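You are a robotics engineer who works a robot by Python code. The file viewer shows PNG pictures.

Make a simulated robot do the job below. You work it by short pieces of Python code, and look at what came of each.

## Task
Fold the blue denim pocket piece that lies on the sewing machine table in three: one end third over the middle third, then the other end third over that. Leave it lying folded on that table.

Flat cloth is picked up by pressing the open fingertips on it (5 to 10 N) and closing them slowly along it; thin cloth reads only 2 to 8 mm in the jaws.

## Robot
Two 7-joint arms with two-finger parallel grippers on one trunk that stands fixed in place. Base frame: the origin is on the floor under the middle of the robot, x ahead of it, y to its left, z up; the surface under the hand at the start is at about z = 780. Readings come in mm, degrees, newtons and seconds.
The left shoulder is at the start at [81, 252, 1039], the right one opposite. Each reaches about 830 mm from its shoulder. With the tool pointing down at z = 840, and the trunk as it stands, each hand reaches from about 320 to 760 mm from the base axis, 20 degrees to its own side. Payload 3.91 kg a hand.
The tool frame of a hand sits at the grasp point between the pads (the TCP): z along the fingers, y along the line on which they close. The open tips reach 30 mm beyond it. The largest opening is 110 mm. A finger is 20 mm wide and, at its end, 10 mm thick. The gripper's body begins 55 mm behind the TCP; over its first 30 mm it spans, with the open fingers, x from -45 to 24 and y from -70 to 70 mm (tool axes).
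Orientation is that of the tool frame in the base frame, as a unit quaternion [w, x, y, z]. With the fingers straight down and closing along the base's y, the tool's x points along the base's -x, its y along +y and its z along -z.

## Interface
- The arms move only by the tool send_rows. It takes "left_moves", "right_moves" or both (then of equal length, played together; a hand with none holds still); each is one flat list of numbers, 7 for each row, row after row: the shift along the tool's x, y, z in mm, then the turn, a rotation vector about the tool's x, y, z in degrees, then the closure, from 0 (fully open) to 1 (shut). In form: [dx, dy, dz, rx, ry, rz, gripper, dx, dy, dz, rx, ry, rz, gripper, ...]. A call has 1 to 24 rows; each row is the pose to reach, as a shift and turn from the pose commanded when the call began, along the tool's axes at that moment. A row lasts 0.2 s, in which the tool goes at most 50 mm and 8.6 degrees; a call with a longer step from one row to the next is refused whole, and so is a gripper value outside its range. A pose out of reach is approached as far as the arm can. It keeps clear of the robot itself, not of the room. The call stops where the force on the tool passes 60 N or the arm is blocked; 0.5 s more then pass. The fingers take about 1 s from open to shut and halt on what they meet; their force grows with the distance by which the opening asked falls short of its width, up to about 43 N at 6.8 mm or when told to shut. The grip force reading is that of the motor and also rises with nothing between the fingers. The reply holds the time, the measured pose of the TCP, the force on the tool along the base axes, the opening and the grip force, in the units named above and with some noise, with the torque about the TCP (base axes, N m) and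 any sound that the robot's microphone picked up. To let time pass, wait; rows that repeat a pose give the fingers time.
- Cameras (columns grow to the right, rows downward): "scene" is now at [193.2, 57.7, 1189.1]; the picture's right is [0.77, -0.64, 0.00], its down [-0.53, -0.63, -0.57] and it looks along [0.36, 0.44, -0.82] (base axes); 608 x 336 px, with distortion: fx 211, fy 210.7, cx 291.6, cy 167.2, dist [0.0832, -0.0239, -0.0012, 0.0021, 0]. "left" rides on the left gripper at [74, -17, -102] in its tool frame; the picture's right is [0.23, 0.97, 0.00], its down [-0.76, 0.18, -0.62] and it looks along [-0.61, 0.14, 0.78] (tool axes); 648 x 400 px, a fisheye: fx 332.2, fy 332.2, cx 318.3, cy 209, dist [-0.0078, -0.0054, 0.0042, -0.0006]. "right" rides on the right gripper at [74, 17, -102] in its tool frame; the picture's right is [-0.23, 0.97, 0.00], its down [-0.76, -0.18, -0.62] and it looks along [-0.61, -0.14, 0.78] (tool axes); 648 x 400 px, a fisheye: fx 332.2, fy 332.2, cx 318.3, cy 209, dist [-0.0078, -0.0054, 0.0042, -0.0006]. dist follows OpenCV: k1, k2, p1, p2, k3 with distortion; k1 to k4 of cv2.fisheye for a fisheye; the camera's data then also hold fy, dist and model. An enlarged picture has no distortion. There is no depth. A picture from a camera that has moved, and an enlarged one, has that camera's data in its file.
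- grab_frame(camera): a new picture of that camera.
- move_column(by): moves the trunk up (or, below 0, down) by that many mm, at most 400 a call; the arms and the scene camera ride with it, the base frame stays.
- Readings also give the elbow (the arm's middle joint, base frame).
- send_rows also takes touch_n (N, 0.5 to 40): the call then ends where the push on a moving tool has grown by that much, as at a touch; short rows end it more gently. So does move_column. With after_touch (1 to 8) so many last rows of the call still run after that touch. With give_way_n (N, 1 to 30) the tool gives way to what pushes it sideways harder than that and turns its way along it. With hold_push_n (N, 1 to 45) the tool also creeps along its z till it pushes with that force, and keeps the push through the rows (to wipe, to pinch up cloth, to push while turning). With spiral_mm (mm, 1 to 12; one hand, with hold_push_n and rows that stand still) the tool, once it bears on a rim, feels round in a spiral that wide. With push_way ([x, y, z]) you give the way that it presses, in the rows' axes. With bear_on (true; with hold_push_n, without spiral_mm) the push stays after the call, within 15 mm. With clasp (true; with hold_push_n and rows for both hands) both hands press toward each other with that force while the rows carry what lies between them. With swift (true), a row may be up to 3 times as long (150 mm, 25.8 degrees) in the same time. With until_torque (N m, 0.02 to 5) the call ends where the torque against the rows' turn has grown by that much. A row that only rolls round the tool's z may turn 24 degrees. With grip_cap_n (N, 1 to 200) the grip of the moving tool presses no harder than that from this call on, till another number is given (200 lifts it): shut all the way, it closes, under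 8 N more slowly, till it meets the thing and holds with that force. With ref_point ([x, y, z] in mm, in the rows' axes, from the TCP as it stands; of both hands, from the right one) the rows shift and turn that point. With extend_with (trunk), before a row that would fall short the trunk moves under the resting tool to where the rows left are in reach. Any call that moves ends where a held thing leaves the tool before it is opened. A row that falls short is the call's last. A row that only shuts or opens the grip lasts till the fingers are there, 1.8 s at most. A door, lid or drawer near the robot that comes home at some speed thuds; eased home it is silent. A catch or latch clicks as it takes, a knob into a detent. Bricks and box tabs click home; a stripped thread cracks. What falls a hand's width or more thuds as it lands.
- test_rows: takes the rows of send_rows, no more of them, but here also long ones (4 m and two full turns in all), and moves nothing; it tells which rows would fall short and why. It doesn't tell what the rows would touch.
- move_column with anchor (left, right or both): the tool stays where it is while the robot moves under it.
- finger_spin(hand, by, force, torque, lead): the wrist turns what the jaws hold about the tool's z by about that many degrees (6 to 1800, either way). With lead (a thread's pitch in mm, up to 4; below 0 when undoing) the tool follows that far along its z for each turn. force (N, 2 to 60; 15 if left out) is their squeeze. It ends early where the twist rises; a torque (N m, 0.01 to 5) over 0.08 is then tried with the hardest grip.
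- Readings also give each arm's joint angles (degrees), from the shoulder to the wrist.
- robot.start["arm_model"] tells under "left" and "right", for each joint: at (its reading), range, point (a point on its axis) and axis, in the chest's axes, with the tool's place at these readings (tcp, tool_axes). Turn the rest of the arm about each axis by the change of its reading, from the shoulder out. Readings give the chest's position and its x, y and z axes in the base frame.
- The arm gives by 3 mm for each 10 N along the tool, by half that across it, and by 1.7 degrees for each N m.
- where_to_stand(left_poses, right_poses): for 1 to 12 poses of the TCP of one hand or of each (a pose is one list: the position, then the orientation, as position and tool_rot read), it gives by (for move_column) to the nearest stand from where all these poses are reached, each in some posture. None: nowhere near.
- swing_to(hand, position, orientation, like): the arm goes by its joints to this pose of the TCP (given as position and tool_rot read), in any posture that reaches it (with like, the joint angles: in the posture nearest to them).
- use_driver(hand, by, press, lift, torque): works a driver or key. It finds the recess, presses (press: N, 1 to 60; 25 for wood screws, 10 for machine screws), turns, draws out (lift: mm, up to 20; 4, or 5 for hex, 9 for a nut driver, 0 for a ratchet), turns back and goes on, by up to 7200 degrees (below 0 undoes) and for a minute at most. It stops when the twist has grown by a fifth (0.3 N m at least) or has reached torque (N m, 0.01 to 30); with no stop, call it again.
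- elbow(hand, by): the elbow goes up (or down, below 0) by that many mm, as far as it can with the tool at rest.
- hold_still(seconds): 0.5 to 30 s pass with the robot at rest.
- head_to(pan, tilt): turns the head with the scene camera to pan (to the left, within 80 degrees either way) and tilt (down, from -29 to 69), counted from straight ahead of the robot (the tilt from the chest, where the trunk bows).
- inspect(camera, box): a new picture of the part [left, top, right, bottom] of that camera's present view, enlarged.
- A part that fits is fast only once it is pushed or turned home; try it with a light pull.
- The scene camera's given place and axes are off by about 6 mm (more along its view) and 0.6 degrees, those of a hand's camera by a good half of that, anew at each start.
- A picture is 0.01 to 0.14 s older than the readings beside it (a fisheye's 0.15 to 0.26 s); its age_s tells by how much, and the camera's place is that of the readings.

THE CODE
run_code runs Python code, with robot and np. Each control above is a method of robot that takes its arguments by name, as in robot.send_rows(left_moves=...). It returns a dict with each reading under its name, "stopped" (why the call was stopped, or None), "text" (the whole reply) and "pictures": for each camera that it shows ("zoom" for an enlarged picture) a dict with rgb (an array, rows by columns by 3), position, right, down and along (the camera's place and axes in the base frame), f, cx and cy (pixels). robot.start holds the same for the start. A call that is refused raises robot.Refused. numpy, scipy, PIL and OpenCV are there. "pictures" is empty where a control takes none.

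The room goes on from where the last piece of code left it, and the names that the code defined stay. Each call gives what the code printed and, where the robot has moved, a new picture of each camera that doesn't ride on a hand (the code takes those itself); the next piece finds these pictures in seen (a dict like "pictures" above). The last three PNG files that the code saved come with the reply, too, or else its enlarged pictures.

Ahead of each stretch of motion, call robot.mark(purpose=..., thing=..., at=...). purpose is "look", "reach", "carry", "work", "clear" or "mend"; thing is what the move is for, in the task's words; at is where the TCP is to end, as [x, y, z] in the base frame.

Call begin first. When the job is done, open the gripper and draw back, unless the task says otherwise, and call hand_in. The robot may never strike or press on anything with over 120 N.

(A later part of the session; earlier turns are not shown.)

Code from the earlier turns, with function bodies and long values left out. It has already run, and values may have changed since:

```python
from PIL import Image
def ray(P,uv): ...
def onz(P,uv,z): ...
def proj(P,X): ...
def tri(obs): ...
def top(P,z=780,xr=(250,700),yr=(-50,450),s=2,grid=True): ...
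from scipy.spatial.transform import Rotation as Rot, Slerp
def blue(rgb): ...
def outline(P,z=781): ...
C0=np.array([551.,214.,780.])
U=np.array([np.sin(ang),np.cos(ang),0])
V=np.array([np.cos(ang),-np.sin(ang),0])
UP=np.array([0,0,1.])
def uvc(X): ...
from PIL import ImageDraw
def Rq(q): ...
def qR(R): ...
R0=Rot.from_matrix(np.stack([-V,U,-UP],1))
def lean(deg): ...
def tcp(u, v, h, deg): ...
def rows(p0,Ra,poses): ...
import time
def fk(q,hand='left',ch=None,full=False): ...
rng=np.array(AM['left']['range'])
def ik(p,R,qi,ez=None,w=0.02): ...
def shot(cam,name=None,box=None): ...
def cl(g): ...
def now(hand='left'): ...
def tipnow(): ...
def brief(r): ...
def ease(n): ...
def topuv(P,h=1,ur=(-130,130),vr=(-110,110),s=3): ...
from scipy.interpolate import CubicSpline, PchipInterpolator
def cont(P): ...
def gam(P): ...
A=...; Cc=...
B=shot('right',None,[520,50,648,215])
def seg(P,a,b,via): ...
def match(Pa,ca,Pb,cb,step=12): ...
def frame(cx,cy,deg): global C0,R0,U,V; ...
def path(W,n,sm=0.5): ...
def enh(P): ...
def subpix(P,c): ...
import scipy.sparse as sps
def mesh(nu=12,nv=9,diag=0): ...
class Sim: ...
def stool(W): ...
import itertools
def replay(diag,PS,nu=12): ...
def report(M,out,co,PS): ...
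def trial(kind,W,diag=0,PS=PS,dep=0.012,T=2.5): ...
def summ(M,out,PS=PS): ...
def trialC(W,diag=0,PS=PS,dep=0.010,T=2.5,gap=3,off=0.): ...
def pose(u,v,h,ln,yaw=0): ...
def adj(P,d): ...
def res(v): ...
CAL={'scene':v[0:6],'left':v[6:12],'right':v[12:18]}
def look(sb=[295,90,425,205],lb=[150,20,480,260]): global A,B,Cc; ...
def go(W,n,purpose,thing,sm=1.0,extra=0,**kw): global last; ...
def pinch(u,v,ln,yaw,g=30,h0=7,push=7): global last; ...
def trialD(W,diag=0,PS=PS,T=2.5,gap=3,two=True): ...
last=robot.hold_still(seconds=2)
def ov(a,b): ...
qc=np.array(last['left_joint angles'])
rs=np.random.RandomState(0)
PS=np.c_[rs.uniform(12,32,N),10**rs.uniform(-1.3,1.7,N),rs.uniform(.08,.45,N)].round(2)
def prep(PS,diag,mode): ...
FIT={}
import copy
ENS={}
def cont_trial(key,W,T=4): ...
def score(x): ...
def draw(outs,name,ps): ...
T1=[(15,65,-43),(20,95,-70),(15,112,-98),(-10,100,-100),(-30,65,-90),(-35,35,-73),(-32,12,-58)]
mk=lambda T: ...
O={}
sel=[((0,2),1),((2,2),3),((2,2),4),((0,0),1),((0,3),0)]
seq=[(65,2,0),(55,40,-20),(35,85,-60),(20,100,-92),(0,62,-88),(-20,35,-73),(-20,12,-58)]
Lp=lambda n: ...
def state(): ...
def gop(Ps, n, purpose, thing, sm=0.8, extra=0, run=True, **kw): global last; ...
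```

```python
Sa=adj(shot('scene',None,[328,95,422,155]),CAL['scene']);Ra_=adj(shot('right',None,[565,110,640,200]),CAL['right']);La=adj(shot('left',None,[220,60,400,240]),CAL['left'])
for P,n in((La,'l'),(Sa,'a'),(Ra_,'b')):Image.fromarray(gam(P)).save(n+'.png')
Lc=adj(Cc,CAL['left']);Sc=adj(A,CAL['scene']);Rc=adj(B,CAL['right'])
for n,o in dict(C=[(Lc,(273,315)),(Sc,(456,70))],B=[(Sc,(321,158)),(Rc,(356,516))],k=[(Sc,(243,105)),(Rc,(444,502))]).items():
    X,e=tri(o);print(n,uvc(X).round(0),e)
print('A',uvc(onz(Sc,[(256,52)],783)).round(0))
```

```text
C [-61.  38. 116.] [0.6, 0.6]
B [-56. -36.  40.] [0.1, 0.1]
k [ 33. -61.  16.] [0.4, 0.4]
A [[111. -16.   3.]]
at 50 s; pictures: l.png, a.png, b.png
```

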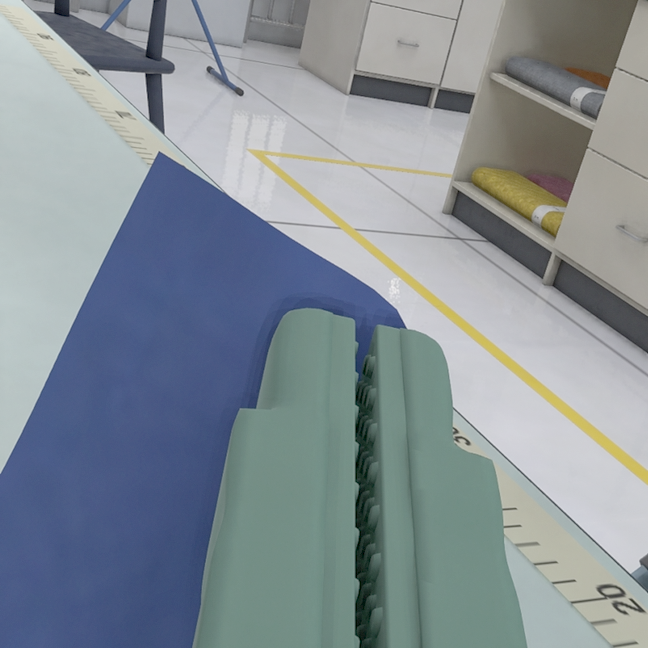

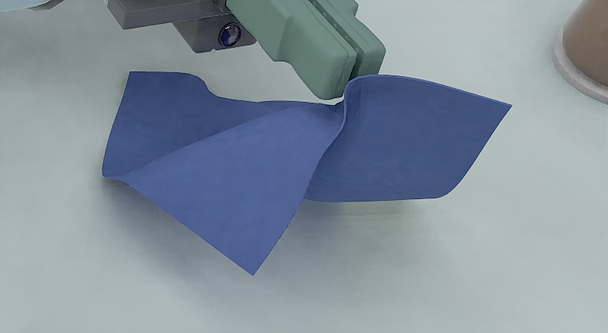

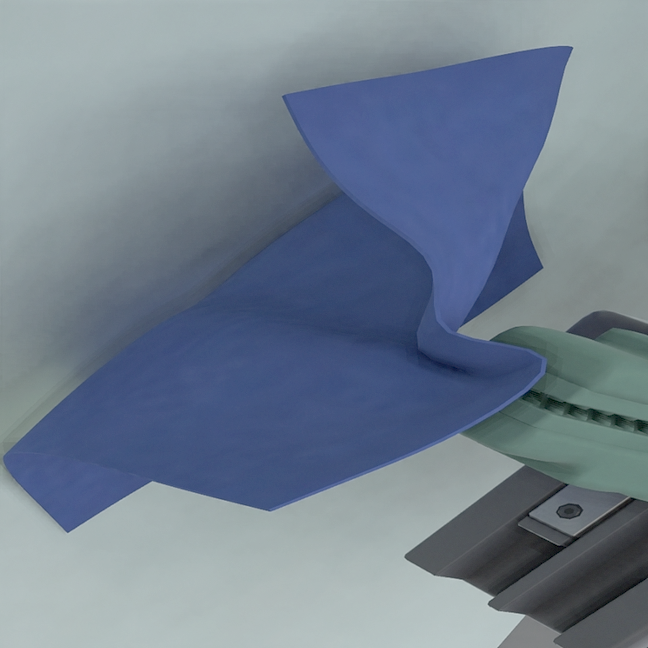

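```python
frame(578,226,26);P_a=[pose(-18,-20,92,66,82),pose(-18.4,-.8,106.3,96.4,90.4)]
wB,wC,wA=[C0+a*U+b*V+c*UP for a,b,c in((-56,-36,40),(-61,38,116),(111,-16,3))]
X,e=tri([(Ra_,(68,531))]*1+[(Ra_,(68,531))]) if False else (onz(Ra_,[(68,531)],779)[0],0);wD=X
frame(528,243.6,47.5)
def tomodel(X): q=uvc(X);return np.array([-(q[...,0]+2),q[...,1]+6,q[...,2]]).T
Tm=np.stack([-U,V,UP])
def mtool(Ps,gap=3):
    tips=np.array([p+30*R.as_matrix()[:,2] for p,R in Ps]);Ra=Ps[0][1];rv=np.array([(Ra.inv()*R).as_rotvec() for p,R in Ps])
    d=np.r_[0,np.cumsum(np.sqrt((np.diff(tips,axis=0)**2).sum(1)+(86*np.linalg.norm(np.diff(rv,axis=0),axis=1))**2)+1e-6)];f=PchipInterpolator(d/d[-1],np.c_[tomodel(tips),rv])
    def tl(t):
        w=f(min(1,t*1.1));return (w[:3]-[0,0,2])*1e-3,Tm@(Ra*Rot.from_rotvec(w[3:])).as_matrix(),gap*1e-3
    return tl
S1p=[pose(-91,-7,2.7,0,88),pose(-83,-7.5,38,9,88),pose(-56,-6.5,68,25,88),pose(-18,-3.4,66,42.6,88)];S2p=[S1p[-1]]+P_a
ob1=np.array([[25,-49,21],[59,32,48],[-157,-19,3],[-109,105,0]]);ob2=tomodel(np.array([wB,wC,wA,wD]));print(ob2.round(0))
N=80;PS=np.c_[rs.uniform(8,32,N),10**rs.uniform(-.5,2.2,N),rs.uniform(.12,.7,N)].round(2)
def prep2(PS,diag,dep):
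    M=mesh(12,9,diag);s=Sim(M,*PS.T);x0=M['X'];f1=mtool(S1p);tl0=f1(0)
    tg={13:np.array([0.083,0,dep]),12:np.array([0.082,-.003,0.]),14:np.array([0.082,.003,0.])};loc=tl0[1].T@(tg[13]-tl0[0])
    s.run(0.6,lambda t:(tl0[0],tl0[1],0.03-0.027*min(1,t*1.1)),lambda t,tl:[(k,x0[k]+(p-x0[k])*min(1,t*1.2)**(.5 if k==13 else 1)) for k,p in tg.items() if k==13 or dep>0.016])
    s.h=lambda t,tl:[(13,tl[0]+tl[1]@loc)]
    s.run(2.2,f1,s.h);s.s1=s.x.copy();s.run(1.8,mtool(S2p),s.h);s.s2=s.x.copy();return s
FIT={};t0=time.time()
for diag,dep in((0,.017),(1,.017),(2,.017)):
    s=prep2(PS,diag,dep);co=[0,8,99,107]
    e1=np.linalg.norm(s.s1[co]*1e3-ob1[:,:,None],axis=1).mean(0);e2=np.linalg.norm(s.s2[co]*1e3-ob2[:,:,None],axis=1).mean(0);FIT[diag]=(s,e1+e2);print(diag,time.time()-t0)
    for k in (e1+e2).argsort()[:6]: print('  ',PS[k],round(e1[k]),round(e2[k]),(s.s1[co,:,k]*1e3).round(0).astype(int).tolist(),(s.s2[co,:,k]*1e3).round(0).astype(int).tolist())
```

```text
[[  38.   40.   40.]
 [  16.  110.  116.]
 [-124.   -3.    3.]
 [-118.  131.   -1.]]
0 15.788231611251831
   [28.65  0.35  0.7 ] 44 51 [[57, -43, 63], [55, 39, 54], [-98, -75, 0], [-100, 74, 0]] [[33, 23, 70], [36, 106, 89], [-89, -72, 0], [-100, 74, 0]]
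   [21.05 99.41  0.14] 41 61 [[41, -29, 15], [41, 33, 14], [-154, -68, 0], [-153, 80, 0]] [[29, 52, 40], [14, 80, 36], [-127, -61, 0], [-180, 75, 0]]
   [ 28.69 122.96   0.15] 42 61 [[36, -39, 17], [29, 20, 2], [-160, -63, 0], [-159, 88, 0]] [[33, 23, 54], [6, 93, 39], [-139, -55, 0], [-190, 86, 0]]
   [24.13  0.39  0.67] 48 56 [[62, -41, 59], [54, 18, 25], [-99, -75, 0], [-99, 75, 0]] [[38, 20, 62], [15, 108, 59], [-90, -73, 0], [-99, 75, 0]]
   [26.49  0.47  0.41] 49 56 [[66, -39, 59], [58, 21, 30], [-94, -74, 0], [-98, 74, 0]] [[40, 32, 68], [36, 97, 72], [-86, -74, 0], [-123, 68, 0]]
   [21.86 41.18  0.27] 44 62 [[43, -27, 15], [40, 33, 14], [-151, -72, 0], [-154, 76, 0]] [[29, 50, 40], [13, 82, 36], [-127, -64, 0], [-181, 73, 0]]
1 29.908408403396606
   [29.17  1.34  0.12] 37 54 [[40, -28, 15], [48, 42, 26], [-149, -72, 0], [-143, 77, 0]] [[33, 30, 48], [-5, 126, 65], [-125, -69, 0], [-173, 73, 0]]
   [23.49  1.42  0.18] 34 59 [[49, -17, 18], [64, 37, 44], [-124, -72, 0], [-115, 78, 0]] [[21, 49, 35], [6, 116, 55], [-117, -75, 0], [-168, 66, 0]]
   [25.38 50.17  0.43] 45 53 [[65, -31, 51], [69, 33, 62], [-106, -74, 0], [-94, 75, 0]] [[27, 28, 45], [-21, 127, 72], [-97, -77, 0], [-106, 73, 0]]
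   [23.35 23.07  0.64] 46 53 [[64, -11, 32], [68, 24, 44], [-99, -75, 0], [-94, 75, 0]] [[21, 37, 38], [-14, 125, 68], [-99, -75, 0], [-94, 75, 0]]
   [ 20.45 148.39   0.62] 49 51 [[53, -46, 71], [51, 52, 76], [-111, -65, 0], [-107, 69, 0]] [[36, 55, 49], [-5, 115, 57], [-95, -66, 0], [-117, 78, 0]]
   [26.49  0.47  0.41] 46 55 [[60, -33, 55], [62, 41, 63], [-98, -74, 0], [-94, 74, 0]] [[-6, 24, 49], [22, 112, 81], [-98, -74, 0], [-96, 75, 0]]
2 43.36934733390808
   [26.49  0.47  0.41] 47 49 [[60, -35, 62], [60, 39, 63], [-95, -74, 0], [-94, 74, 0]] [[30, 35, 56], [37, 102, 82], [-90, -72, 0], [-101, 73, 0]]
   [24.13  0.39  0.67] 44 53 [[62, -32, 54], [63, 36, 55], [-99, -75, 0], [-98, 75, 0]] [[13, 38, 39], [20, 113, 67], [-93, -74, 0], [-98, 75, 0]]
   [28.65  0.35  0.7 ] 48 49 [[47, -42, 67], [48, 46, 67], [-99, -75, 0], [-98, 75, 0]] [[26, 30, 58], [36, 104, 86], [-93, -73, 0], [-98, 75, 0]]
   [25.38 50.17  0.43] 44 55 [[51, -30, 28], [46, 39, 25], [-97, -75, 0], [-96, 76, 0]] [[42, 40, 59], [14, 103, 54], [-85, -74, 1], [-107, 75, 0]]
   [24.35  4.42  0.53] 47 53 [[69, -21, 48], [70, 24, 48], [-96, -75, 0], [-95, 75, 0]] [[30, 45, 43], [16, 103, 52], [-94, -75, 2], [-96, 75, 0]]
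   [26.69  1.25  0.44] 49 51 [[67, -31, 60], [66, 38, 66], [-95, -75, 0], [-94, 75, 0]] [[39, 35, 63], [33, 105, 80], [-87, -76, 0], [-106, 72, 0]]
at 50 s; pictures: none, as the robot has not moved
```

```python
def pose2(side,u,v,h,ln,out,yaw=0):
    # side -1: left hand (at -V), +1: right hand; out = body leans outward
    R=Rot.from_rotvec(np.radians(ln)*np.cross(UP,U))*Rot.from_rotvec(np.radians(out)*np.cross(UP,side*V))*Rot.from_rotvec(np.radians(yaw+(180 if side>0 else 0))*UP)*R0
    return C0+u*U+v*V+h*UP-30*R.as_matrix()[:,2],R
pr,Rr=now('right')
def test2(seq,out,w=65,pre=True):
    Lp=[(np.array([520,330,950.]),pose2(-1,0,0,0,0,0)[1],.7)]*3+[(*pose2(-1,u,-w,h,ln,out),.7) for u,h,ln in seq]
    Rp=[(pr,Rot.from_rotvec(np.radians(-a)*UP)*Rr,.7) for a in(90,175,255)]+[(*pose2(1,u,w,h,ln,out),.7) for u,h,ln in seq]
    return robot.test_rows(left_moves=rows(*now(),Lp),right_moves=rows(pr,Rr,Rp))['text']
s1=[(-80,60,0),(-80,2,0),(-60,60,15),(-20,80,35),(5,45,40),(5,10,40)];s2=[(80,60,0),(80,2,0),(60,60,-15),(20,80,-35),(-5,45,-40),(-5,10,-40)]
for fr in[(530,140,80),(530,110,90),(530,70,90)]:
    frame(*fr)
    for out in(0,10,20):
        print(fr,out,test2(s1,out)[:230]);print('      ',test2(s2,out)[:230])
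frame(578,226,26)
```

```text
(530, 140, 80) 0 left hand would fall short: row 1, 2, 3 (row 1: joint 5, 6 at its end (1 is at the shoulder); short by 130.0 mm and 155.0 degrees; another posture of the arm reaches the last pose; with extend_with the robot looks for a place from
       left hand would fall short: row 1, 2, 3, 7 (row 1: joint 5, 6 at its end (1 is at the shoulder); short by 130.0 mm and 155.0 degrees; another posture of the arm reaches the last pose; with extend_with the robot looks for a place f
(530, 140, 80) 10 left hand would fall short: row 1, 2, 3 (row 1: joint 5, 6 at its end (1 is at the shoulder); short by 130.0 mm and 155.0 degrees; another posture of the arm reaches the last pose; with extend_with the robot looks for a place from
       left hand would fall short: row 1, 2, 3, 7, 8, 9 (row 1: joint 5, 6 at its end (1 is at the shoulder); short by 130.0 mm and 155.0 degrees; another posture of the arm reaches the last pose; with extend_with the robot looks for a p
(530, 140, 80) 20 left hand would fall short: row 1, 2, 3 (row 1: joint 5, 6 at its end (1 is at the shoulder); short by 130.0 mm and 155.0 degrees; another posture of the arm reaches the last pose; with extend_with the robot looks for a place from
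       left hand would fall short: row 1, 2, 3, 7, 8, 9 (row 1: joint 5, 6 at its end (1 is at the shoulder); short by 130.0 mm and 155.0 degrees; another posture of the arm reaches the last pose; with extend_with the robot looks for a p
(530, 110, 90) 0 left hand would fall short: row 1, 2, 3, 4 (row 1: joint 5, 6 at its end (1 is at the shoulder); short by 130.0 mm and 162.0 degrees; another posture of the arm reaches the last pose; with extend_with the robot looks for a place f
       left hand would fall short: row 1, 2, 3, 4, 5, 7 (row 1: joint 5, 6 at its end (1 is at the shoulder); short by 130.0 mm and 162.0 degrees; another posture of the arm reaches the last pose; with extend_with the robot looks for a p
(530, 110, 90) 10 left hand would fall short: row 1, 2, 3, 4 (row 1: joint 5, 6 at its end (1 is at the shoulder); short by 130.0 mm and 162.0 degrees; another posture of the arm reaches the last pose; with extend_with the robot looks for a place f
       left hand would fall short: row 1, 2, 3, 4, 7 (row 1: joint 5, 6 at its end (1 is at the shoulder); short by 130.0 mm and 162.0 degrees; another posture of the arm reaches the last pose; with extend_with the robot looks for a plac
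(530, 110, 90) 20 left hand would fall short: row 1, 2, 3, 4 (row 1: joint 5, 6 at its end (1 is at the shoulder); short by 130.0 mm and 162.0 degrees; another posture of the arm reaches the last pose; with extend_with the robot looks for a place f
       left hand would fall short: row 1, 2, 3, 4, 7, 8, 9 (row 1: joint 5, 6 at its end (1 is at the shoulder); short by 130.0 mm and 162.0 degrees; another posture of the arm reaches the last pose; with extend_with the robot looks for 
(530, 70, 90) 0 left hand would fall short: row 1, 2, 3, 4 (row 1: joint 5, 6 at its end (1 is at the shoulder); short by 130.0 mm and 162.0 degrees; another posture of the arm reaches the last pose; with extend_with the robot looks for a place f
       left hand would fall short: row 1, 2, 3, 4, 5, 7 (row 1: joint 5, 6 at its end (1 is at the shoulder); short by 130.0 mm and 162.0 degrees; another posture of the arm reaches the last pose; with extend_with the robot looks for a p
(530, 70, 90) 10 left hand would fall short: row 1, 2, 3, 4 (row 1: joint 5, 6 at its end (1 is at the shoulder); short by 130.0 mm and 162.0 degrees; another posture of the arm reaches the last pose; with extend_with the robot looks for a place f
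       left hand would fall short: row 1, 2, 3, 4, 7 (row 1: joint 5, 6 at its end (1 is at the shoulder); short by 130.0 mm and 162.0 degrees; another posture of the arm reaches the last pose; with extend_with the robot looks for a plac
(530, 70, 90) 20 left hand would fall short: row 1, 2, 3, 4 (row 1: joint 5, 6 at its end (1 is at the shoulder); short by 130.0 mm and 162.0 degrees; another posture of the arm reaches the last pose; with extend_with the robot looks for a place f
       left hand would fall short: row 1, 2, 3, 4, 7, 8, 9 (row 1: joint 5, 6 at its end (1 is at the shoulder); short by 130.0 mm and 162.0 degrees; another posture of the arm reaches the last pose; with extend_with the robot looks for
at 50 s; pictures: scene
```

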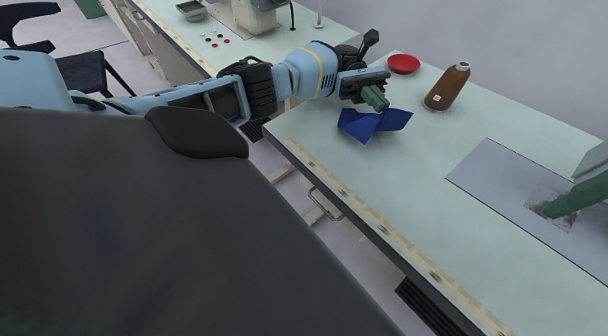

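```python
import re
frame(578,226,26);mid=[pose(-10,-30,130,45,85),pose(0,-80,150,0,60)]
def test2(seq,out,w=65):
    Lp=[(*mid[0],.7),(*mid[1],.7),(np.array([520,330,950.]),pose2(-1,0,0,0,0,0)[1],.7)]+[(*pose2(-1,u,-w,h,ln,out),.7) for u,h,ln in seq]
    Rp=[(pr,Rot.from_rotvec(np.radians(-a)*UP)*Rr,.7) for a in(90,175,255)]+[(*pose2(1,u,w,h,ln,out),.7) for u,h,ln in seq]
    t=robot.test_rows(left_moves=rows(*now(),Lp),right_moves=rows(pr,Rr,Rp))['text']
    return ' || '.join(l.split('degrees')[0] for l in t.split('\n'))
for fr in[(530,140,80),(530,100,90),(530,60,90)]:
    frame(*fr)
    for out in(0,10,20):
        print(fr,out,test2(s1,out));print('      ',test2(s2,out))
print('close',test2(s1,0,w=25))
frame(578,226,26)
```

```text
(530, 140, 80) 0 right hand would fall short: row 3, 4, 5, 6, 7, 8, 9 (row 3: joint 6, 7 at its end (1 is at the shoulder); short by 2.0 mm and 31.0 
       left hand would fall short: row 7 (row 7: joint 5, 6 at its end (1 is at the shoulder); short by 38.0 mm and 260.0  || right hand would fall short: row 3, 4, 5, 6, 7, 8, 9 (row 3: joint 6, 7 at its end (1 is at the shoulder); short by 2.0 mm and 31.0 
(530, 140, 80) 10 right hand would fall short: row 3, 4, 5, 6, 7, 8, 9 (row 3: joint 6, 7 at its end (1 is at the shoulder); short by 2.0 mm and 31.0 
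       left hand would fall short: row 7, 8, 9 (row 7: joint 5, 6 at its end (1 is at the shoulder); short by 36.0 mm and 249.0  || right hand would fall short: row 3, 4, 5, 6, 7, 8, 9 (row 3: joint 6, 7 at its end (1 is at the shoulder); short by 2.0 mm and 31.0 
(530, 140, 80) 20 right hand would fall short: row 3, 4, 5, 6, 7, 8, 9 (row 3: joint 6, 7 at its end (1 is at the shoulder); short by 2.0 mm and 31.0 
       left hand would fall short: row 7, 8, 9 (row 7: joint 5, 6 at its end (1 is at the shoulder); short by 34.0 mm and 237.0  || right hand would fall short: row 3, 4, 5, 6, 7, 8, 9 (row 3: joint 6, 7 at its end (1 is at the shoulder); short by 2.0 mm and 31.0 
(530, 100, 90) 0 right hand would fall short: row 3, 4, 5, 6, 7, 8, 9 (row 3: joint 6, 7 at its end (1 is at the shoulder); short by 2.0 mm and 31.0 
       left hand would fall short: row 7 (row 7: joint 3, 5, 6 at its end (1 is at the shoulder); short by 40.0 mm and 267.0  || right hand would fall short: row 3, 4, 5, 6, 7 (row 3: joint 6, 7 at its end (1 is at the shoulder); short by 2.0 mm and 31.0 
(530, 100, 90) 10 right hand would fall short: row 3, 4, 5, 6, 7, 8, 9 (row 3: joint 6, 7 at its end (1 is at the shoulder); short by 2.0 mm and 31.0 
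       left hand would fall short: row 7 (row 7: joint 5, 6 at its end (1 is at the shoulder); short by 38.0 mm and 256.0  || right hand would fall short: row 3, 4, 5, 6, 7 (row 3: joint 6, 7 at its end (1 is at the shoulder); short by 2.0 mm and 31.0 
(530, 100, 90) 20 right hand would fall short: row 3, 4, 5, 6, 7, 8, 9 (row 3: joint 6, 7 at its end (1 is at the shoulder); short by 2.0 mm and 31.0 
       left hand would fall short: row 7, 8, 9 (row 7: joint 5, 6 at its end (1 is at the shoulder); short by 36.0 mm and 245.0  || right hand would fall short: row 3, 4, 5, 6, 7 (row 3: joint 6, 7 at its end (1 is at the shoulder); short by 2.0 mm and 31.0 
(530, 60, 90) 0 right hand would fall short: row 3, 4, 5, 6, 7, 8, 9 (row 3: joint 6, 7 at its end (1 is at the shoulder); short by 2.0 mm and 31.0 
       left hand would fall short: row 7 (row 7: joint 5, 6 at its end (1 is at the shoulder); short by 39.0 mm and 267.0  || right hand would fall short: row 3, 4, 5, 6, 7 (row 3: joint 6, 7 at its end (1 is at the shoulder); short by 2.0 mm and 31.0 
(530, 60, 90) 10 right hand would fall short: row 3, 4, 5, 6, 7, 8, 9 (row 3: joint 6, 7 at its end (1 is at the shoulder); short by 2.0 mm and 31.0 
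       left hand would fall short: row 7 (row 7: joint 5, 6 at its end (1 is at the shoulder); short by 37.0 mm and 255.0  || right hand would fall short: row 3, 4, 5, 6, 7, 8, 9 (row 3: joint 6, 7 at its end (1 is at the shoulder); short by 2.0 mm and 31.0 
(530, 60, 90) 20 right hand would fall short: row 3, 4, 5, 6, 7, 8, 9 (row 3: joint 6, 7 at its end (1 is at the shoulder); short by 2.0 mm and 31.0 
       left hand would fall short: row 7, 8, 9 (row 7: joint 5, 6 at its end (1 is at the shoulder); short by 36.0 mm and 243.0  || right hand would fall short: row 3, 4, 5, 6, 7, 8 (row 3: joint 6, 7 at its end (1 is at the shoulder); short by 2.0 mm and 31.0 
close right hand would fall short: row 3, 4, 5, 6, 7, 8, 9 (row 3: joint 6, 7 at its end (1 is at the shoulder); short by 2.0 mm and 31.0
at 50 s; pictures: scene
```

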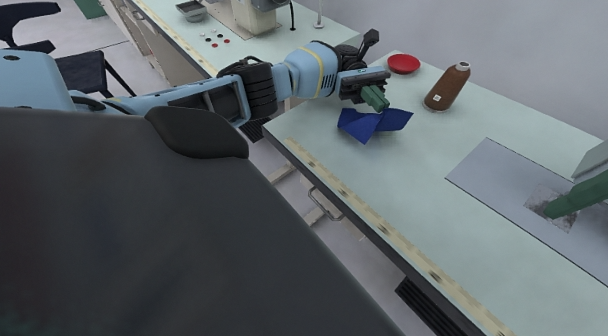

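```python
def rows(p0,Ra,poses):
    out=[];prev=np.zeros(3)
    for p,R,g in poses:
        r=(Ra.inv()*R).as_rotvec();n=np.linalg.norm(r)
        if n>1e-6:
            r2=r-2*np.pi*r/n
            if np.linalg.norm(r2-prev)<np.linalg.norm(r-prev): r=r2
        prev=r;out+=list(Ra.inv().apply(np.array(p)-p0))+list(np.degrees(r))+[g]
    return [float(x) for x in out]
def dens(seq): 
    o=[seq[0]]
    for a,b in zip(seq,seq[1:]): o+=[tuple((np.array(a)+b)/2),b]
    return o
for fr in[(530,140,80),(530,100,90),(530,60,90)]:
    frame(*fr)
    for out in(0,10,20):
        print(fr,out,test2(dens(s1),out));print('      ',test2(dens(s2),out))
print('close',test2(s1,0,w=25))
frame(578,226,26)
```

```text
(530, 140, 80) 0 right hand would fall short: row 10, 11, 12, 13, 14 (row 10: the arm would meet the robot's body; short by 26.0 mm and 24.0 
       right hand would fall short: row 4, 5, 6 (row 4: the arm would meet the robot's body; short by 25.0 mm and 0.0 
(530, 140, 80) 10 right hand would fall short: row 10, 11, 12, 13, 14 (row 10: the arm is stretched; short by 9.0 mm and 3.0 
       every row is in reach
(530, 140, 80) 20 right hand would fall short: row 11, 12, 13, 14 (row 11: the arm would meet the robot's body; short by 16.0 mm and 2.0 
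       every row is in reach
(530, 100, 90) 0 right hand would fall short: row 11, 12, 13, 14 (row 11: the arm would meet the robot's body; short by 15.0 mm and 2.0 
       every row is in reach
(530, 100, 90) 10 right hand would fall short: row 12, 13, 14 (row 12: the arm is stretched; short by 6.0 mm and 1.0 
       every row is in reach
(530, 100, 90) 20 every row is in reach
       every row is in reach
(530, 60, 90) 0 right hand would fall short: row 12, 13, 14 (row 12: joint 6 at its end (1 is at the shoulder); short by 7.0 mm and 1.0 
       every row is in reach
(530, 60, 90) 10 every row is in reach
       every row is in reach
(530, 60, 90) 20 every row is in reach
       every row is in reach
close left hand would fall short: row 4, 5 (row 4: the arm would meet the other arm; short by 24.0 mm and 0.0  || right hand would fall short: row 4, 5, 8, 9 (row 4: the arm would meet the other arm; short by 10.0 mm and 1.0
at 50 s; pictures: scene
```

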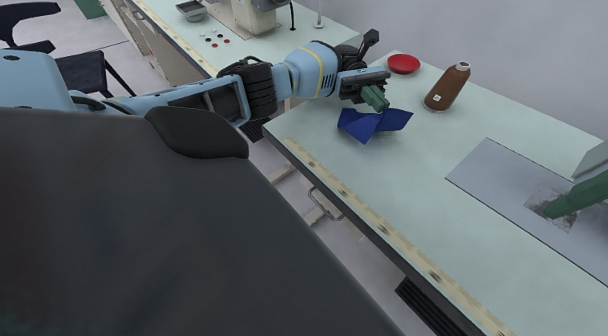

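```python
def mesh2(nu=12,diag=0):
    M=mesh(nu,9,diag);X=M['X'];D=M['D'].toarray();S=[]
    for r in D:
        a,b=np.where(r<0)[0][0],np.where(r>0)[0][0];m=(X[a]+X[b])/2
        if m[0]>0.035 and abs(m[1])>0.035:
            for t in(0,.25,.5,.75): q=np.zeros(len(X));q[a]=1-t;q[b]=t;S.append(q)
    S=np.array(S,np.float32);M['S']=sps.csr_matrix(S);M['St']=sps.csr_matrix(S.T);return M
def run2(s,T,tools=None,holds=None,dt=4e-4):
    M=s.M;N=s.N;mm=lambda A,y:(A@y.reshape(len(y),-1)).reshape(-1,3,N);ns=int(T/dt)
    for it in range(ns):
        if it%5==0:
            t=it/ns;tls=tools(t) if tools else [];hd=holds(t,tls) if holds else []
        x=s.x;e=mm(M['D'],x);l=np.sqrt((e*e).sum(1));ev=(mm(M['D'],s.v)*e).sum(1)/l
        F=-mm(M['Dt'],e*((s.k*(l-M['L0'][:,None]+1e-4*ev))/l)[:,None])-s.B*mm(M['K'],x)
        F[:,2]-=s.m*9.8;F-=s.m*12*s.v
        if tls:
            sx=mm(M['S'],x);ft=0
            for p,R,g in tls:
                R=R.astype(np.float32);q=np.matmul(R.T,sx-p.astype(np.float32)[None,:,None])
                ay=abs(q[:,1]);d=np.stack([0.010-abs(q[:,0]),ay-g/2,g/2+0.010-ay,-q[:,2]],0);mn=d.min(0);w=d.argmin(0);pen=np.clip(mn,0,0.004)*40
                ft=ft+np.matmul(R,np.stack([pen*(w==0)*np.sign(q[:,0]),pen*np.sign(q[:,1])*((w==2)*1.-(w==1)),pen*(w==3)],1).astype(np.float32))
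            F+=mm(M['St'],ft)
        for i,pt in hd: F[i]+=150*(np.reshape(pt,(3,-1))-x[i])
        v=s.v+F*(dt/s.m);jn=np.maximum(-(x[:,2]/dt+v[:,2]),0);v[:,2]+=jn
        vt=np.sqrt(v[:,0]**2+v[:,1]**2)+1e-9;sc=np.maximum(1-s.mu*jn/vt,0);v[:,0]*=sc;v[:,1]*=sc
        s.v=v;s.x=x+v*dt
def two(W):
    f=stool(W)
    def g(t):
        p,R,gap=f(t);return [(p+[0,-.068,0],R,gap),(p+[0,.068,0],R,gap)]
    return g
def trial2(T,PS,diag=0,rel=None):
    M=mesh2(12,diag);s=Sim(M,*PS.T);x0=M['X'];out={};W=[(u,0,h,l,0,3) for u,h,l in T];tl0=two(W)(0)
    tg={9:(0,[.081,-.075,.016]),17:(1,[.081,.075,.016]),0:(0,[.084,-.075,0]),8:(1,[.084,.075,0]),18:(0,[.078,-.075,0]),26:(1,[.078,.075,0])}
    loc={k:tl0[i][1].T@(np.array(p)-tl0[i][0]) for k,(i,p) in tg.items()}
    run2(s,0.6,lambda t:[(a,b,0.032-0.029*min(1,t*1.1)) for a,b,c in tl0],lambda t,tl:[(k,x0[k]+(np.array(p)-x0[k])*min(1,t*1.2)**(.5 if k in(9,17) else 1)) for k,(i,p) in tg.items()])
    out[0]=s.x.copy();h=lambda t,tl:[(k,tl[tg[k][0]][0]+tl[tg[k][0]][1]@loc[k]) for k in(9,17)];f=two(W)
    for i in range(3): run2(s,1,lambda t:f((i+t)/3),h);out[i+1]=s.x.copy()
    u,h_,l=T[-1];run2(s,1.2,two(rel or [(u,0,h_,l,0,3),(u,0,h_+6,l,0,25),(u-25,0,h_+25,l,0,25),(u-45,0,h_+55,l,0,25)]));out['end']=s.x.copy()
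    run2(s,.8);out['rel']=s.x.copy();return out
PS=np.array(list(itertools.product([12,18,24,30],[1,50],[0.15,0.3,0.6])))
T=[(81,1,0),(74,35,-8),(52,62,-20),(22,66,-32),(0,45,-35),(-6,22,-35),(-4,8,-35)]
t0=time.time();o=trial2(T,PS);print(time.time()-t0)
for k in range(len(PS)):print(PS[k],score(o[3][:,:,k])[0],'|',score(o['rel'][:,:,k]))
sel=[4,7,10,16,15];draw([(o,k) for k in sel],'a.png',PS[sel])
```

```text
11.767248630523682
[12.    1.    0.15] [[78, -70, 5], [61, 1, 0], [59, 76, 4]] | ([[55, -75, 0], [54, 0, 0], [53, 74, 0]], 109, 0, [-71.0, 5.0])
[12.   1.   0.3] [[77, -73, 4], [65, 0, 5], [78, 71, 4]] | ([[54, -78, 0], [54, -3, 0], [54, 71, 0]], 109, 0, [-82.0, 0.0])
[12.   1.   0.6] [[85, -74, 4], [78, 0, 0], [84, 73, 4]] | ([[84, -75, 0], [78, 0, 0], [86, 73, 0]], 130, 17, [-90.0, 0.0])
[12.   50.    0.15] [[50, -74, 4], [47, 0, 2], [68, 65, 5]] | ([[54, -75, 0], [54, 0, 0], [54, 74, 0]], 109, 0, [-59.0, -9.0])
[12.  50.   0.3] [[87, -74, 4], [62, -3, 9], [71, 60, 6]] | ([[18, -74, 0], [18, 0, 0], [74, 20, 0]], 109, 0, [-85.0, 14.0])
[12.  50.   0.6] [[81, -71, 4], [63, 0, 13], [77, 66, 5]] | ([[88, -71, 0], [70, -3, 13], [79, 52, 0]], 109, 18, [-84.0, 2.0])
[18.    1.    0.15] [[86, -73, 4], [69, -1, 0], [83, 71, 4]] | ([[55, -78, 0], [54, -3, 0], [54, 71, 0]], 128, 0, [-84.0, 2.0])
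[18.   1.   0.3] [[82, -73, 4], [69, 0, 0], [81, 71, 4]] | ([[55, -77, 0], [54, -2, 0], [54, 72, 0]], 128, 0, [-87.0, 1.0])
[18.   1.   0.6] [[86, -73, 3], [73, 0, 0], [85, 72, 4]] | ([[82, -75, 0], [73, 0, 0], [85, 73, 0]], 128, 18, [-91.0, 0.0])
[18.   50.    0.15] [[52, -74, 4], [45, 0, 2], [68, 65, 5]] | ([[18, -75, 0], [18, 0, 0], [74, 20, 0]], 109, 0, [-61.0, -7.0])
[18.  50.   0.3] [[85, -73, 4], [68, -1, 14], [79, 64, 5]] | ([[90, -75, 0], [90, 0, 0], [90, 74, 0]], 109, 0, [-89.0, 12.0])
[18.  50.   0.6] [[77, -74, 4], [71, 0, 0], [77, 75, 4]] | ([[54, -74, 0], [54, 0, 0], [54, 75, 0]], 127, 0, [-81.0, -0.0])
[24.    1.    0.15] [[87, -72, 4], [63, -3, 0], [82, 67, 4]] | ([[54, -79, 0], [54, -4, 0], [53, 70, 0]], 127, 0, [-73.0, 1.0])
[24.   1.   0.3] [[83, -71, 4], [65, 0, 0], [82, 71, 4]] | ([[55, -73, 0], [54, 1, 0], [56, 76, 0]], 129, 0, [-81.0, 0.0])
[24.   1.   0.6] [[87, -72, 4], [69, 0, 0], [86, 70, 4]] | ([[54, -78, 0], [54, -3, 0], [56, 71, 0]], 129, 0, [-91.0, 0.0])
[24.   50.    0.15] [[72, -73, 4], [59, 0, 0], [73, 73, 4]] | ([[54, -75, 0], [54, 0, 0], [54, 74, 0]], 127, 0, [-75.0, 1.0])
[24.  50.   0.3] [[74, -73, 4], [61, 0, 0], [75, 73, 4]] | ([[54, -75, 0], [54, 0, 0], [54, 74, 0]], 127, 0, [-77.0, 0.0])
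[24.  50.   0.6] [[78, -73, 4], [65, 0, 0], [78, 73, 4]] | ([[54, -75, 0], [54, 0, 0], [54, 74, 0]], 127, 0, [-82.0, -0.0])
[30.    1.    0.15] [[128, -101, 4], [107, -31, 0], [128, 39, 5]] | ([[126, -123, 0], [125, -48, 0], [112, 25, 0]], 152, 0, [-131.0, 29.0])
[30.   1.   0.3] [[86, -75, 4], [64, -4, 0], [83, 65, 5]] | ([[53, -84, 0], [54, -9, 0], [55, 65, 0]], 127, 0, [-88.0, 1.0])
[30.   1.   0.6] [[88, -74, 4], [67, -3, 0], [86, 67, 5]] | ([[93, -108, 0], [89, -33, 0], [75, 39, 0]], 142, 9, [-92.0, 0.0])
[30.   50.    0.15] [[111, -76, 4], [83, -7, 3], [89, 66, 4]] | ([[90, -75, 0], [90, 0, 0], [90, 74, 0]], 145, 0, [-104.0, 24.0])
[30.  50.   0.3] [[76, -73, 4], [62, 0, 1], [78, 72, 4]] | ([[54, -75, 0], [54, 0, 0], [54, 74, 0]], 127, 0, [-82.0, 2.0])
[30.  50.   0.6] [[78, -73, 4], [62, 0, 1], [79, 72, 4]] | ([[54, -75, 0], [54, 0, 0], [54, 74, 0]], 127, 0, [-84.0, 0.0])
at 50 s; pictures: a.png
```

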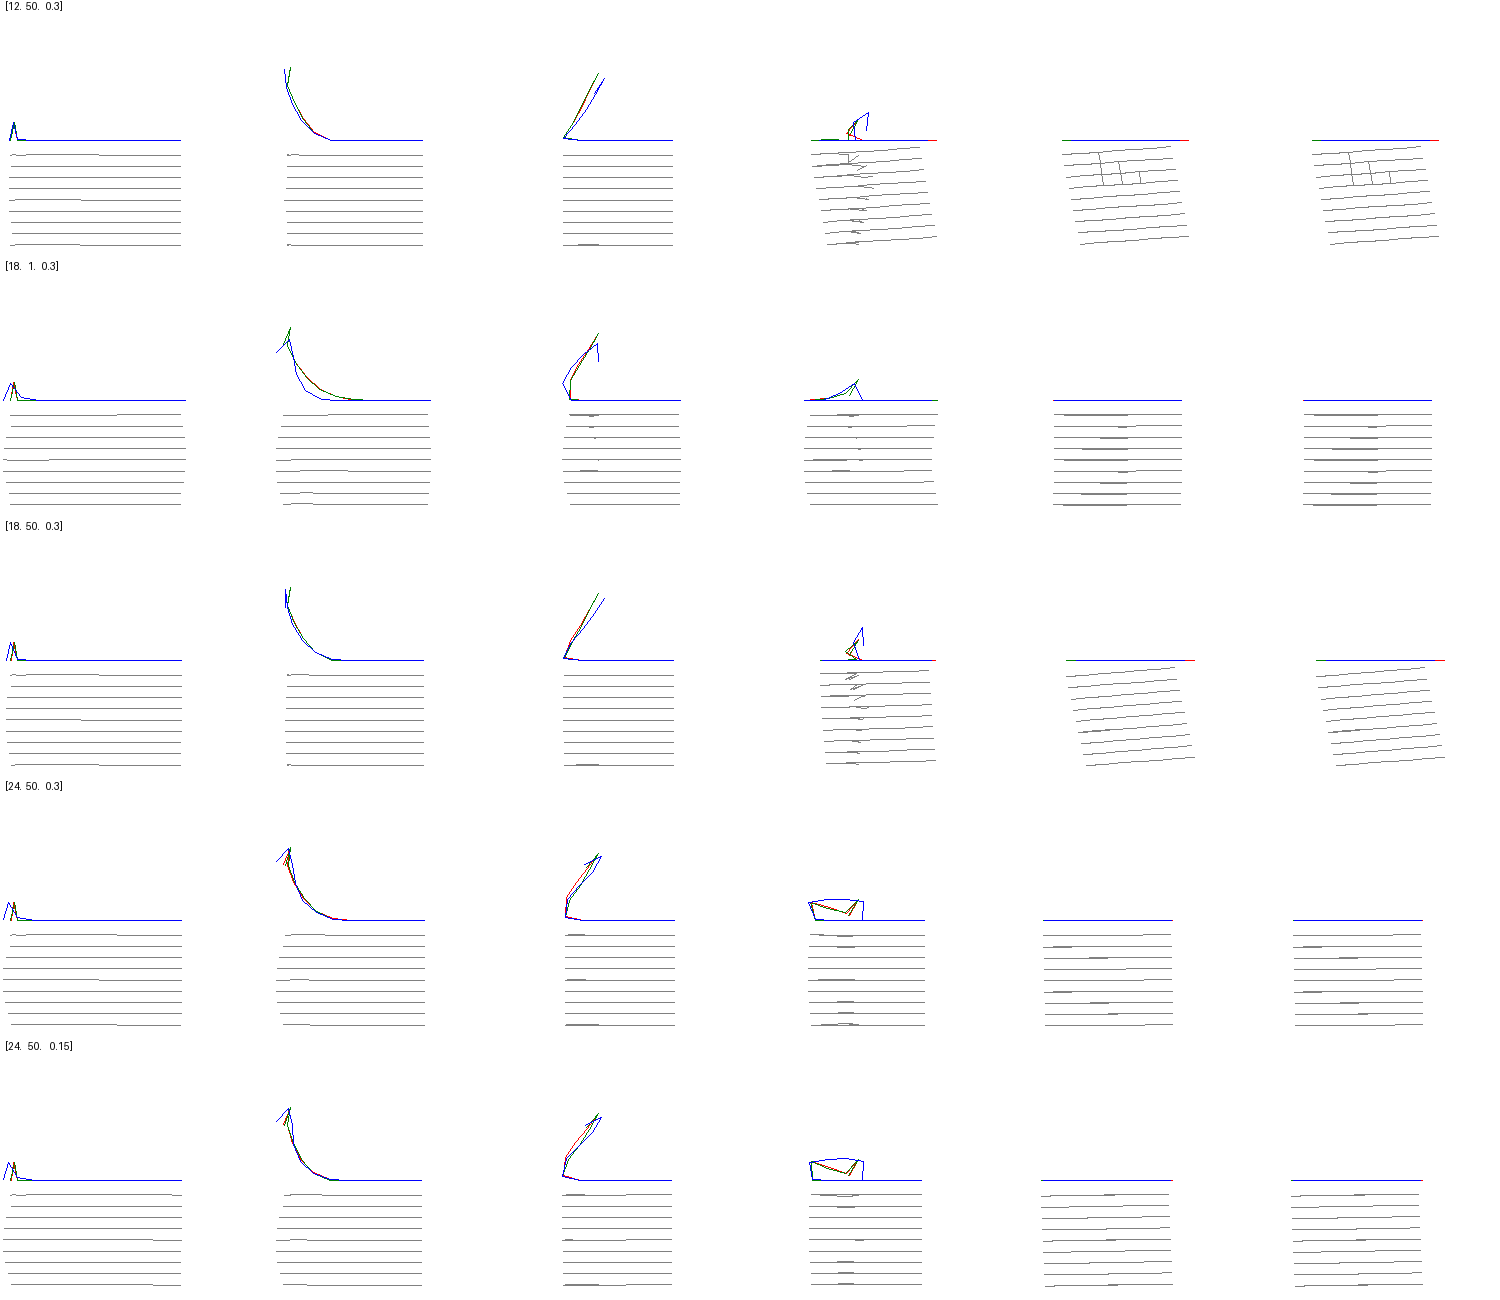

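```python
def wpose(x,y,h,ln,az):
    a=np.radians(az);u=np.array([np.sin(a),np.cos(a),0]);v=np.array([np.cos(a),-np.sin(a),0])
    R=Rot.from_rotvec(np.radians(ln)*np.cross(UP,u))*Rot.from_matrix(np.stack([-u,-v,-UP],1));return np.array([x,y,780+h])-30*R.as_matrix()[:,2],R
def spath(hand,Ps,n,sm=0.8,g0=None,extra=0):
    p0,Ra=now(hand);Ps=[(p0,Ra,Ps[0][2] if g0 is None else g0)]+list(Ps)
    tips=np.array([p+30*R.as_matrix()[:,2] for p,R,g in Ps]);gs=np.array([g for p,R,g in Ps],float)
    rv=np.radians(np.array(rows(p0,Ra,Ps)).reshape(-1,7)[:,3:6]);an=[np.degrees((a[1].inv()*b[1]).magnitude()) for a,b in zip(Ps,Ps[1:])]
    d=np.r_[0,np.cumsum(np.sqrt((np.diff(tips,axis=0)**2).sum(1)+(1.5*np.array(an))**2+(.3*np.diff(gs))**2)+1e-6)]
    f=PchipInterpolator(d/d[-1],np.c_[tips,rv,gs]);t=sm*ease(n)+(1-sm)*np.arange(1,n+1)/n;ps=[]
    for w in f(t):
        R=Ra*Rot.from_rotvec(w[3:6]);ps.append((w[:3]-30*R.as_matrix()[:,2],R,cl(w[6])))
    return rows(p0,Ra,ps+[ps[-1]]*extra)
def send(purpose,thing,at,run=True,**kw):
    global last
    tx=robot.test_rows(**{k:v for k,v in kw.items() if k.endswith('_moves')})['text']
    if 'every row' not in tx or not run: print('NOT RUN',tx);return False
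    robot.mark(purpose=purpose,thing=thing,at=[float(x) for x in at]);last=robot.send_rows(**kw)
    print(last['stopped'],last['time_s'])
    for h in('left','right'):
        p,R=now(h);print(h,'tip',(p+30*R.as_matrix()[:,2]).round(1),'F',last[h+'_contact_force'],'gap',last[h+'_finger_gap'],last[h+'_grip_force'],last[h+'_joint angles'])
    return True
Lw=[(*wpose(555,115,86,58,12),0),(*wpose(543,15,72,36,10),0),(*wpose(505,12,62,22,32),0)]
pr,Rr=now('right');Rw=[(pr+[-15,-45,5],Rot.from_rotvec(np.radians(-75)*UP)*Rr,110),(pr+[-20,-75,5],Rot.from_rotvec(np.radians(-150)*UP)*Rr,110)]
send('mend','lay the denim pocket piece lengthwise in front of the robot',Lw[-1][0],left_moves=spath('left',Lw,22,.6),right_moves=spath('right',Rw,22,.3))
Sa=adj(shot('scene',None,[330,120,500,260]),CAL['scene']);Image.fromarray(gam(Sa)).save('a.png');Image.fromarray(top(adj(shot('scene'),CAL['scene']),xr=(380,720),yr=(-100,300),s=2)).save('t.png');shot('right','r.png');
```

```text
None 55.1
left tip [504.7  11.8 842.4] F [-0.3, -0.3, 0.1] gap 1.5 43.4 [119.4, 22.1, -83.0, 89.0, 104.0, -82.9, 124.5]
right tip [ 448.1 -176.5  965. ] F [-0.9, 0.1, -0.3] gap 109.9 0.1 [152.4, 42.3, -98.7, 113.3, -66.3, 92.0, 40.0]
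at 55 s; pictures: scene, a.png, t.png, r.png
```

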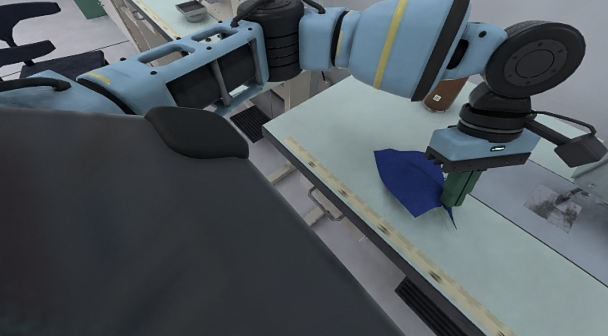

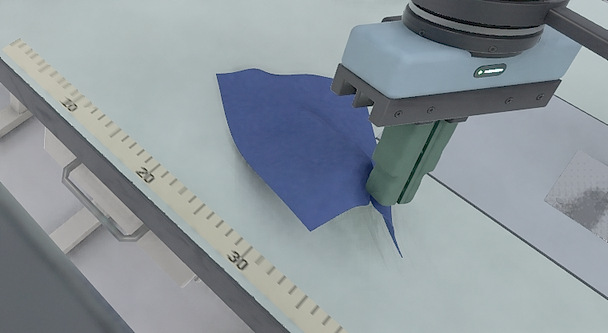

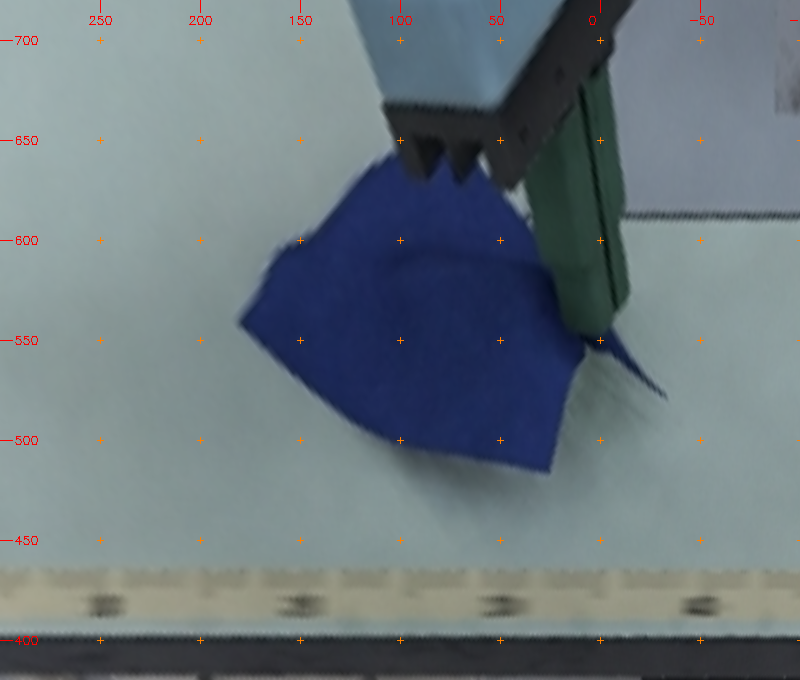

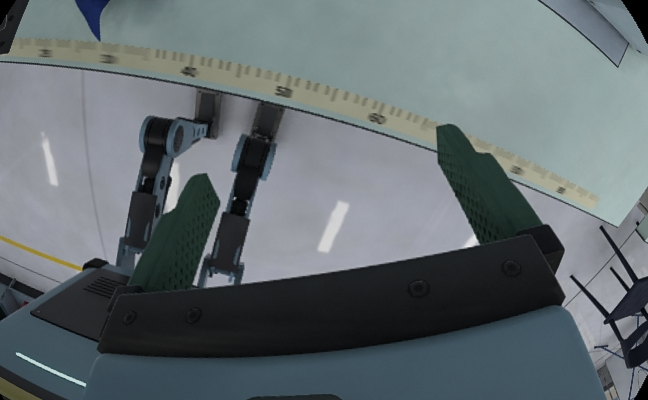

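```python
Lw=[(*wpose(466,50,48,10,60),0),(*wpose(448,95,30,2,82),0),(*wpose(445,114,13,0,90),0)]
pr,Rr=now('right');Rw=[(pr+[10,10,0],Rot.from_rotvec(np.radians(-60)*UP)*Rr,110),(pr+[25,25,-5],Rot.from_rotvec(np.radians(-120)*UP)*Rr,110)]
send('mend','lay the denim pocket piece lengthwise in front of the robot',Lw[-1][0],left_moves=spath('left',Lw,17,.7,extra=1),right_moves=spath('right',Rw,17,.3,extra=1))
def look3(sb=[330,120,500,260]):
    global Sa,Sf,Rf,Lf
    Sa=adj(shot('scene',None,sb),CAL['scene']);Sf=adj(shot('scene'),CAL['scene']);Rf=adj(shot('right'),CAL['right']);Lf=adj(shot('left'),CAL['left'])
    Image.fromarray(gam(Sa)).save('a.png');Image.fromarray(top(Sa,xr=(380,720),yr=(-50,290),s=2)).save('t.png');Image.fromarray(np.hstack([gam(Lf),gam(Rf)])).save('r.png')
look3()
```

```text
None 59.2
left tip [445.2 113.7 788.5] F [0.2, -0.5, -0.3] gap 1.5 43.5 [120.3, 34.0, -91.5, 115.8, 86.0, -88.1, 81.7]
right tip [ 472.2 -151.9  960.6] F [0.2, -0.3, 0.5] gap 109.9 0.0 [156.0, 35.9, -106.0, 107.2, -64.0, 86.5, 156.9]
at 59 s; pictures: scene, a.png, t.png, r.png
```

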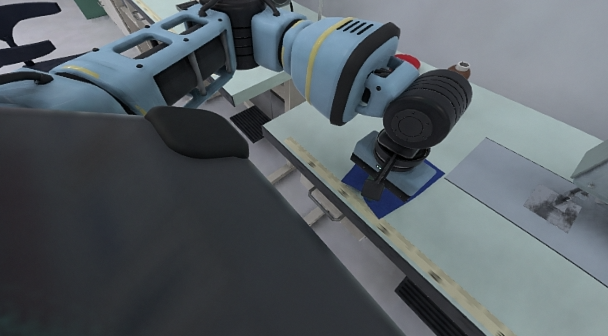

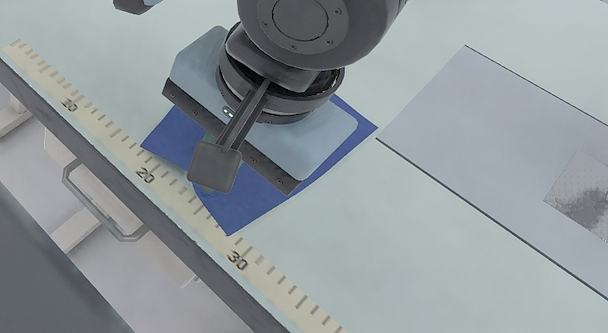

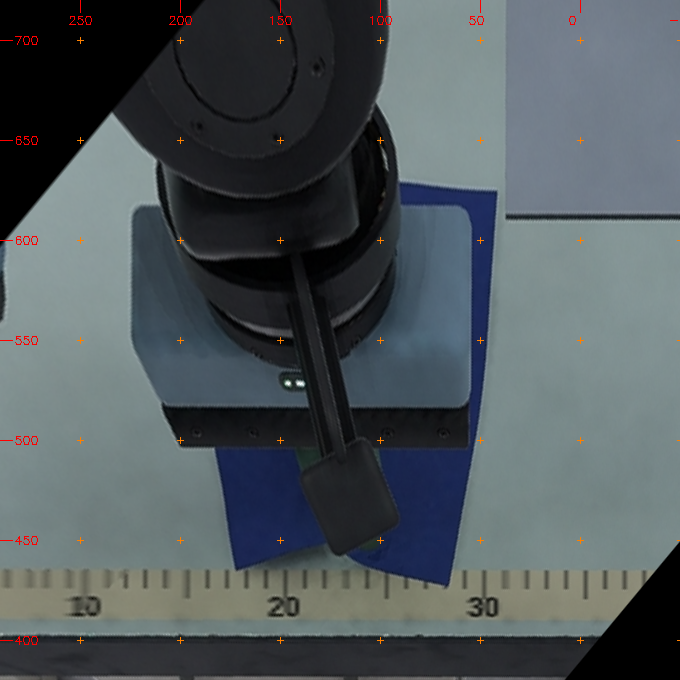

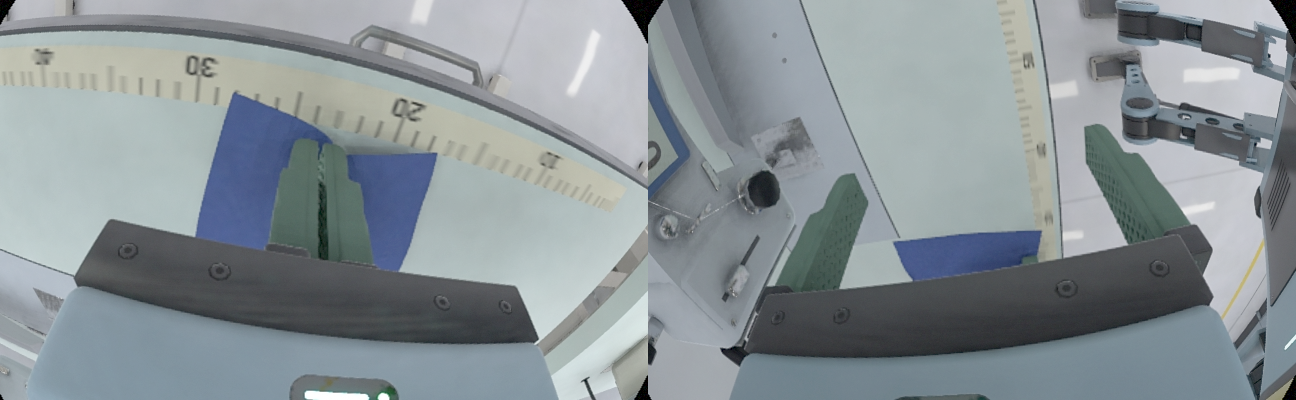

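```python
robot.mark(purpose='mend',thing='spread the pleat in the near end of the denim pocket piece',at=[445,114,811])
mv=[]
for dz in(3,5,7,9,11,13): mv+=[0,0,dz,0,0,0,1]
last=robot.send_rows(left_moves=mv,touch_n=3);print(last['stopped'],last['left_position'],last['left_contact_force'])
mv=[]
for g in [0]+list(np.linspace(4,46,11)): mv+=[0,0,0,0,0,0,cl(g)]
last=robot.send_rows(left_moves=mv,hold_push_n=5);print(last['stopped'],last['left_position'],last['left_contact_force'],last['left_finger_gap'])
look3()
```

```text
stopped in row 6 (left hand): the force on the tool changed by as much as was asked; the commanded pose now lies on the row's line, as far along as the tool got [445.6, 112.7, 812.1] [-0.5, -0.1, 0.1]
None [446.9, 112.1, 811.7] [0.8, -0.6, 4.2] 46.1
at 64 s; pictures: scene, a.png, t.png, r.png
```

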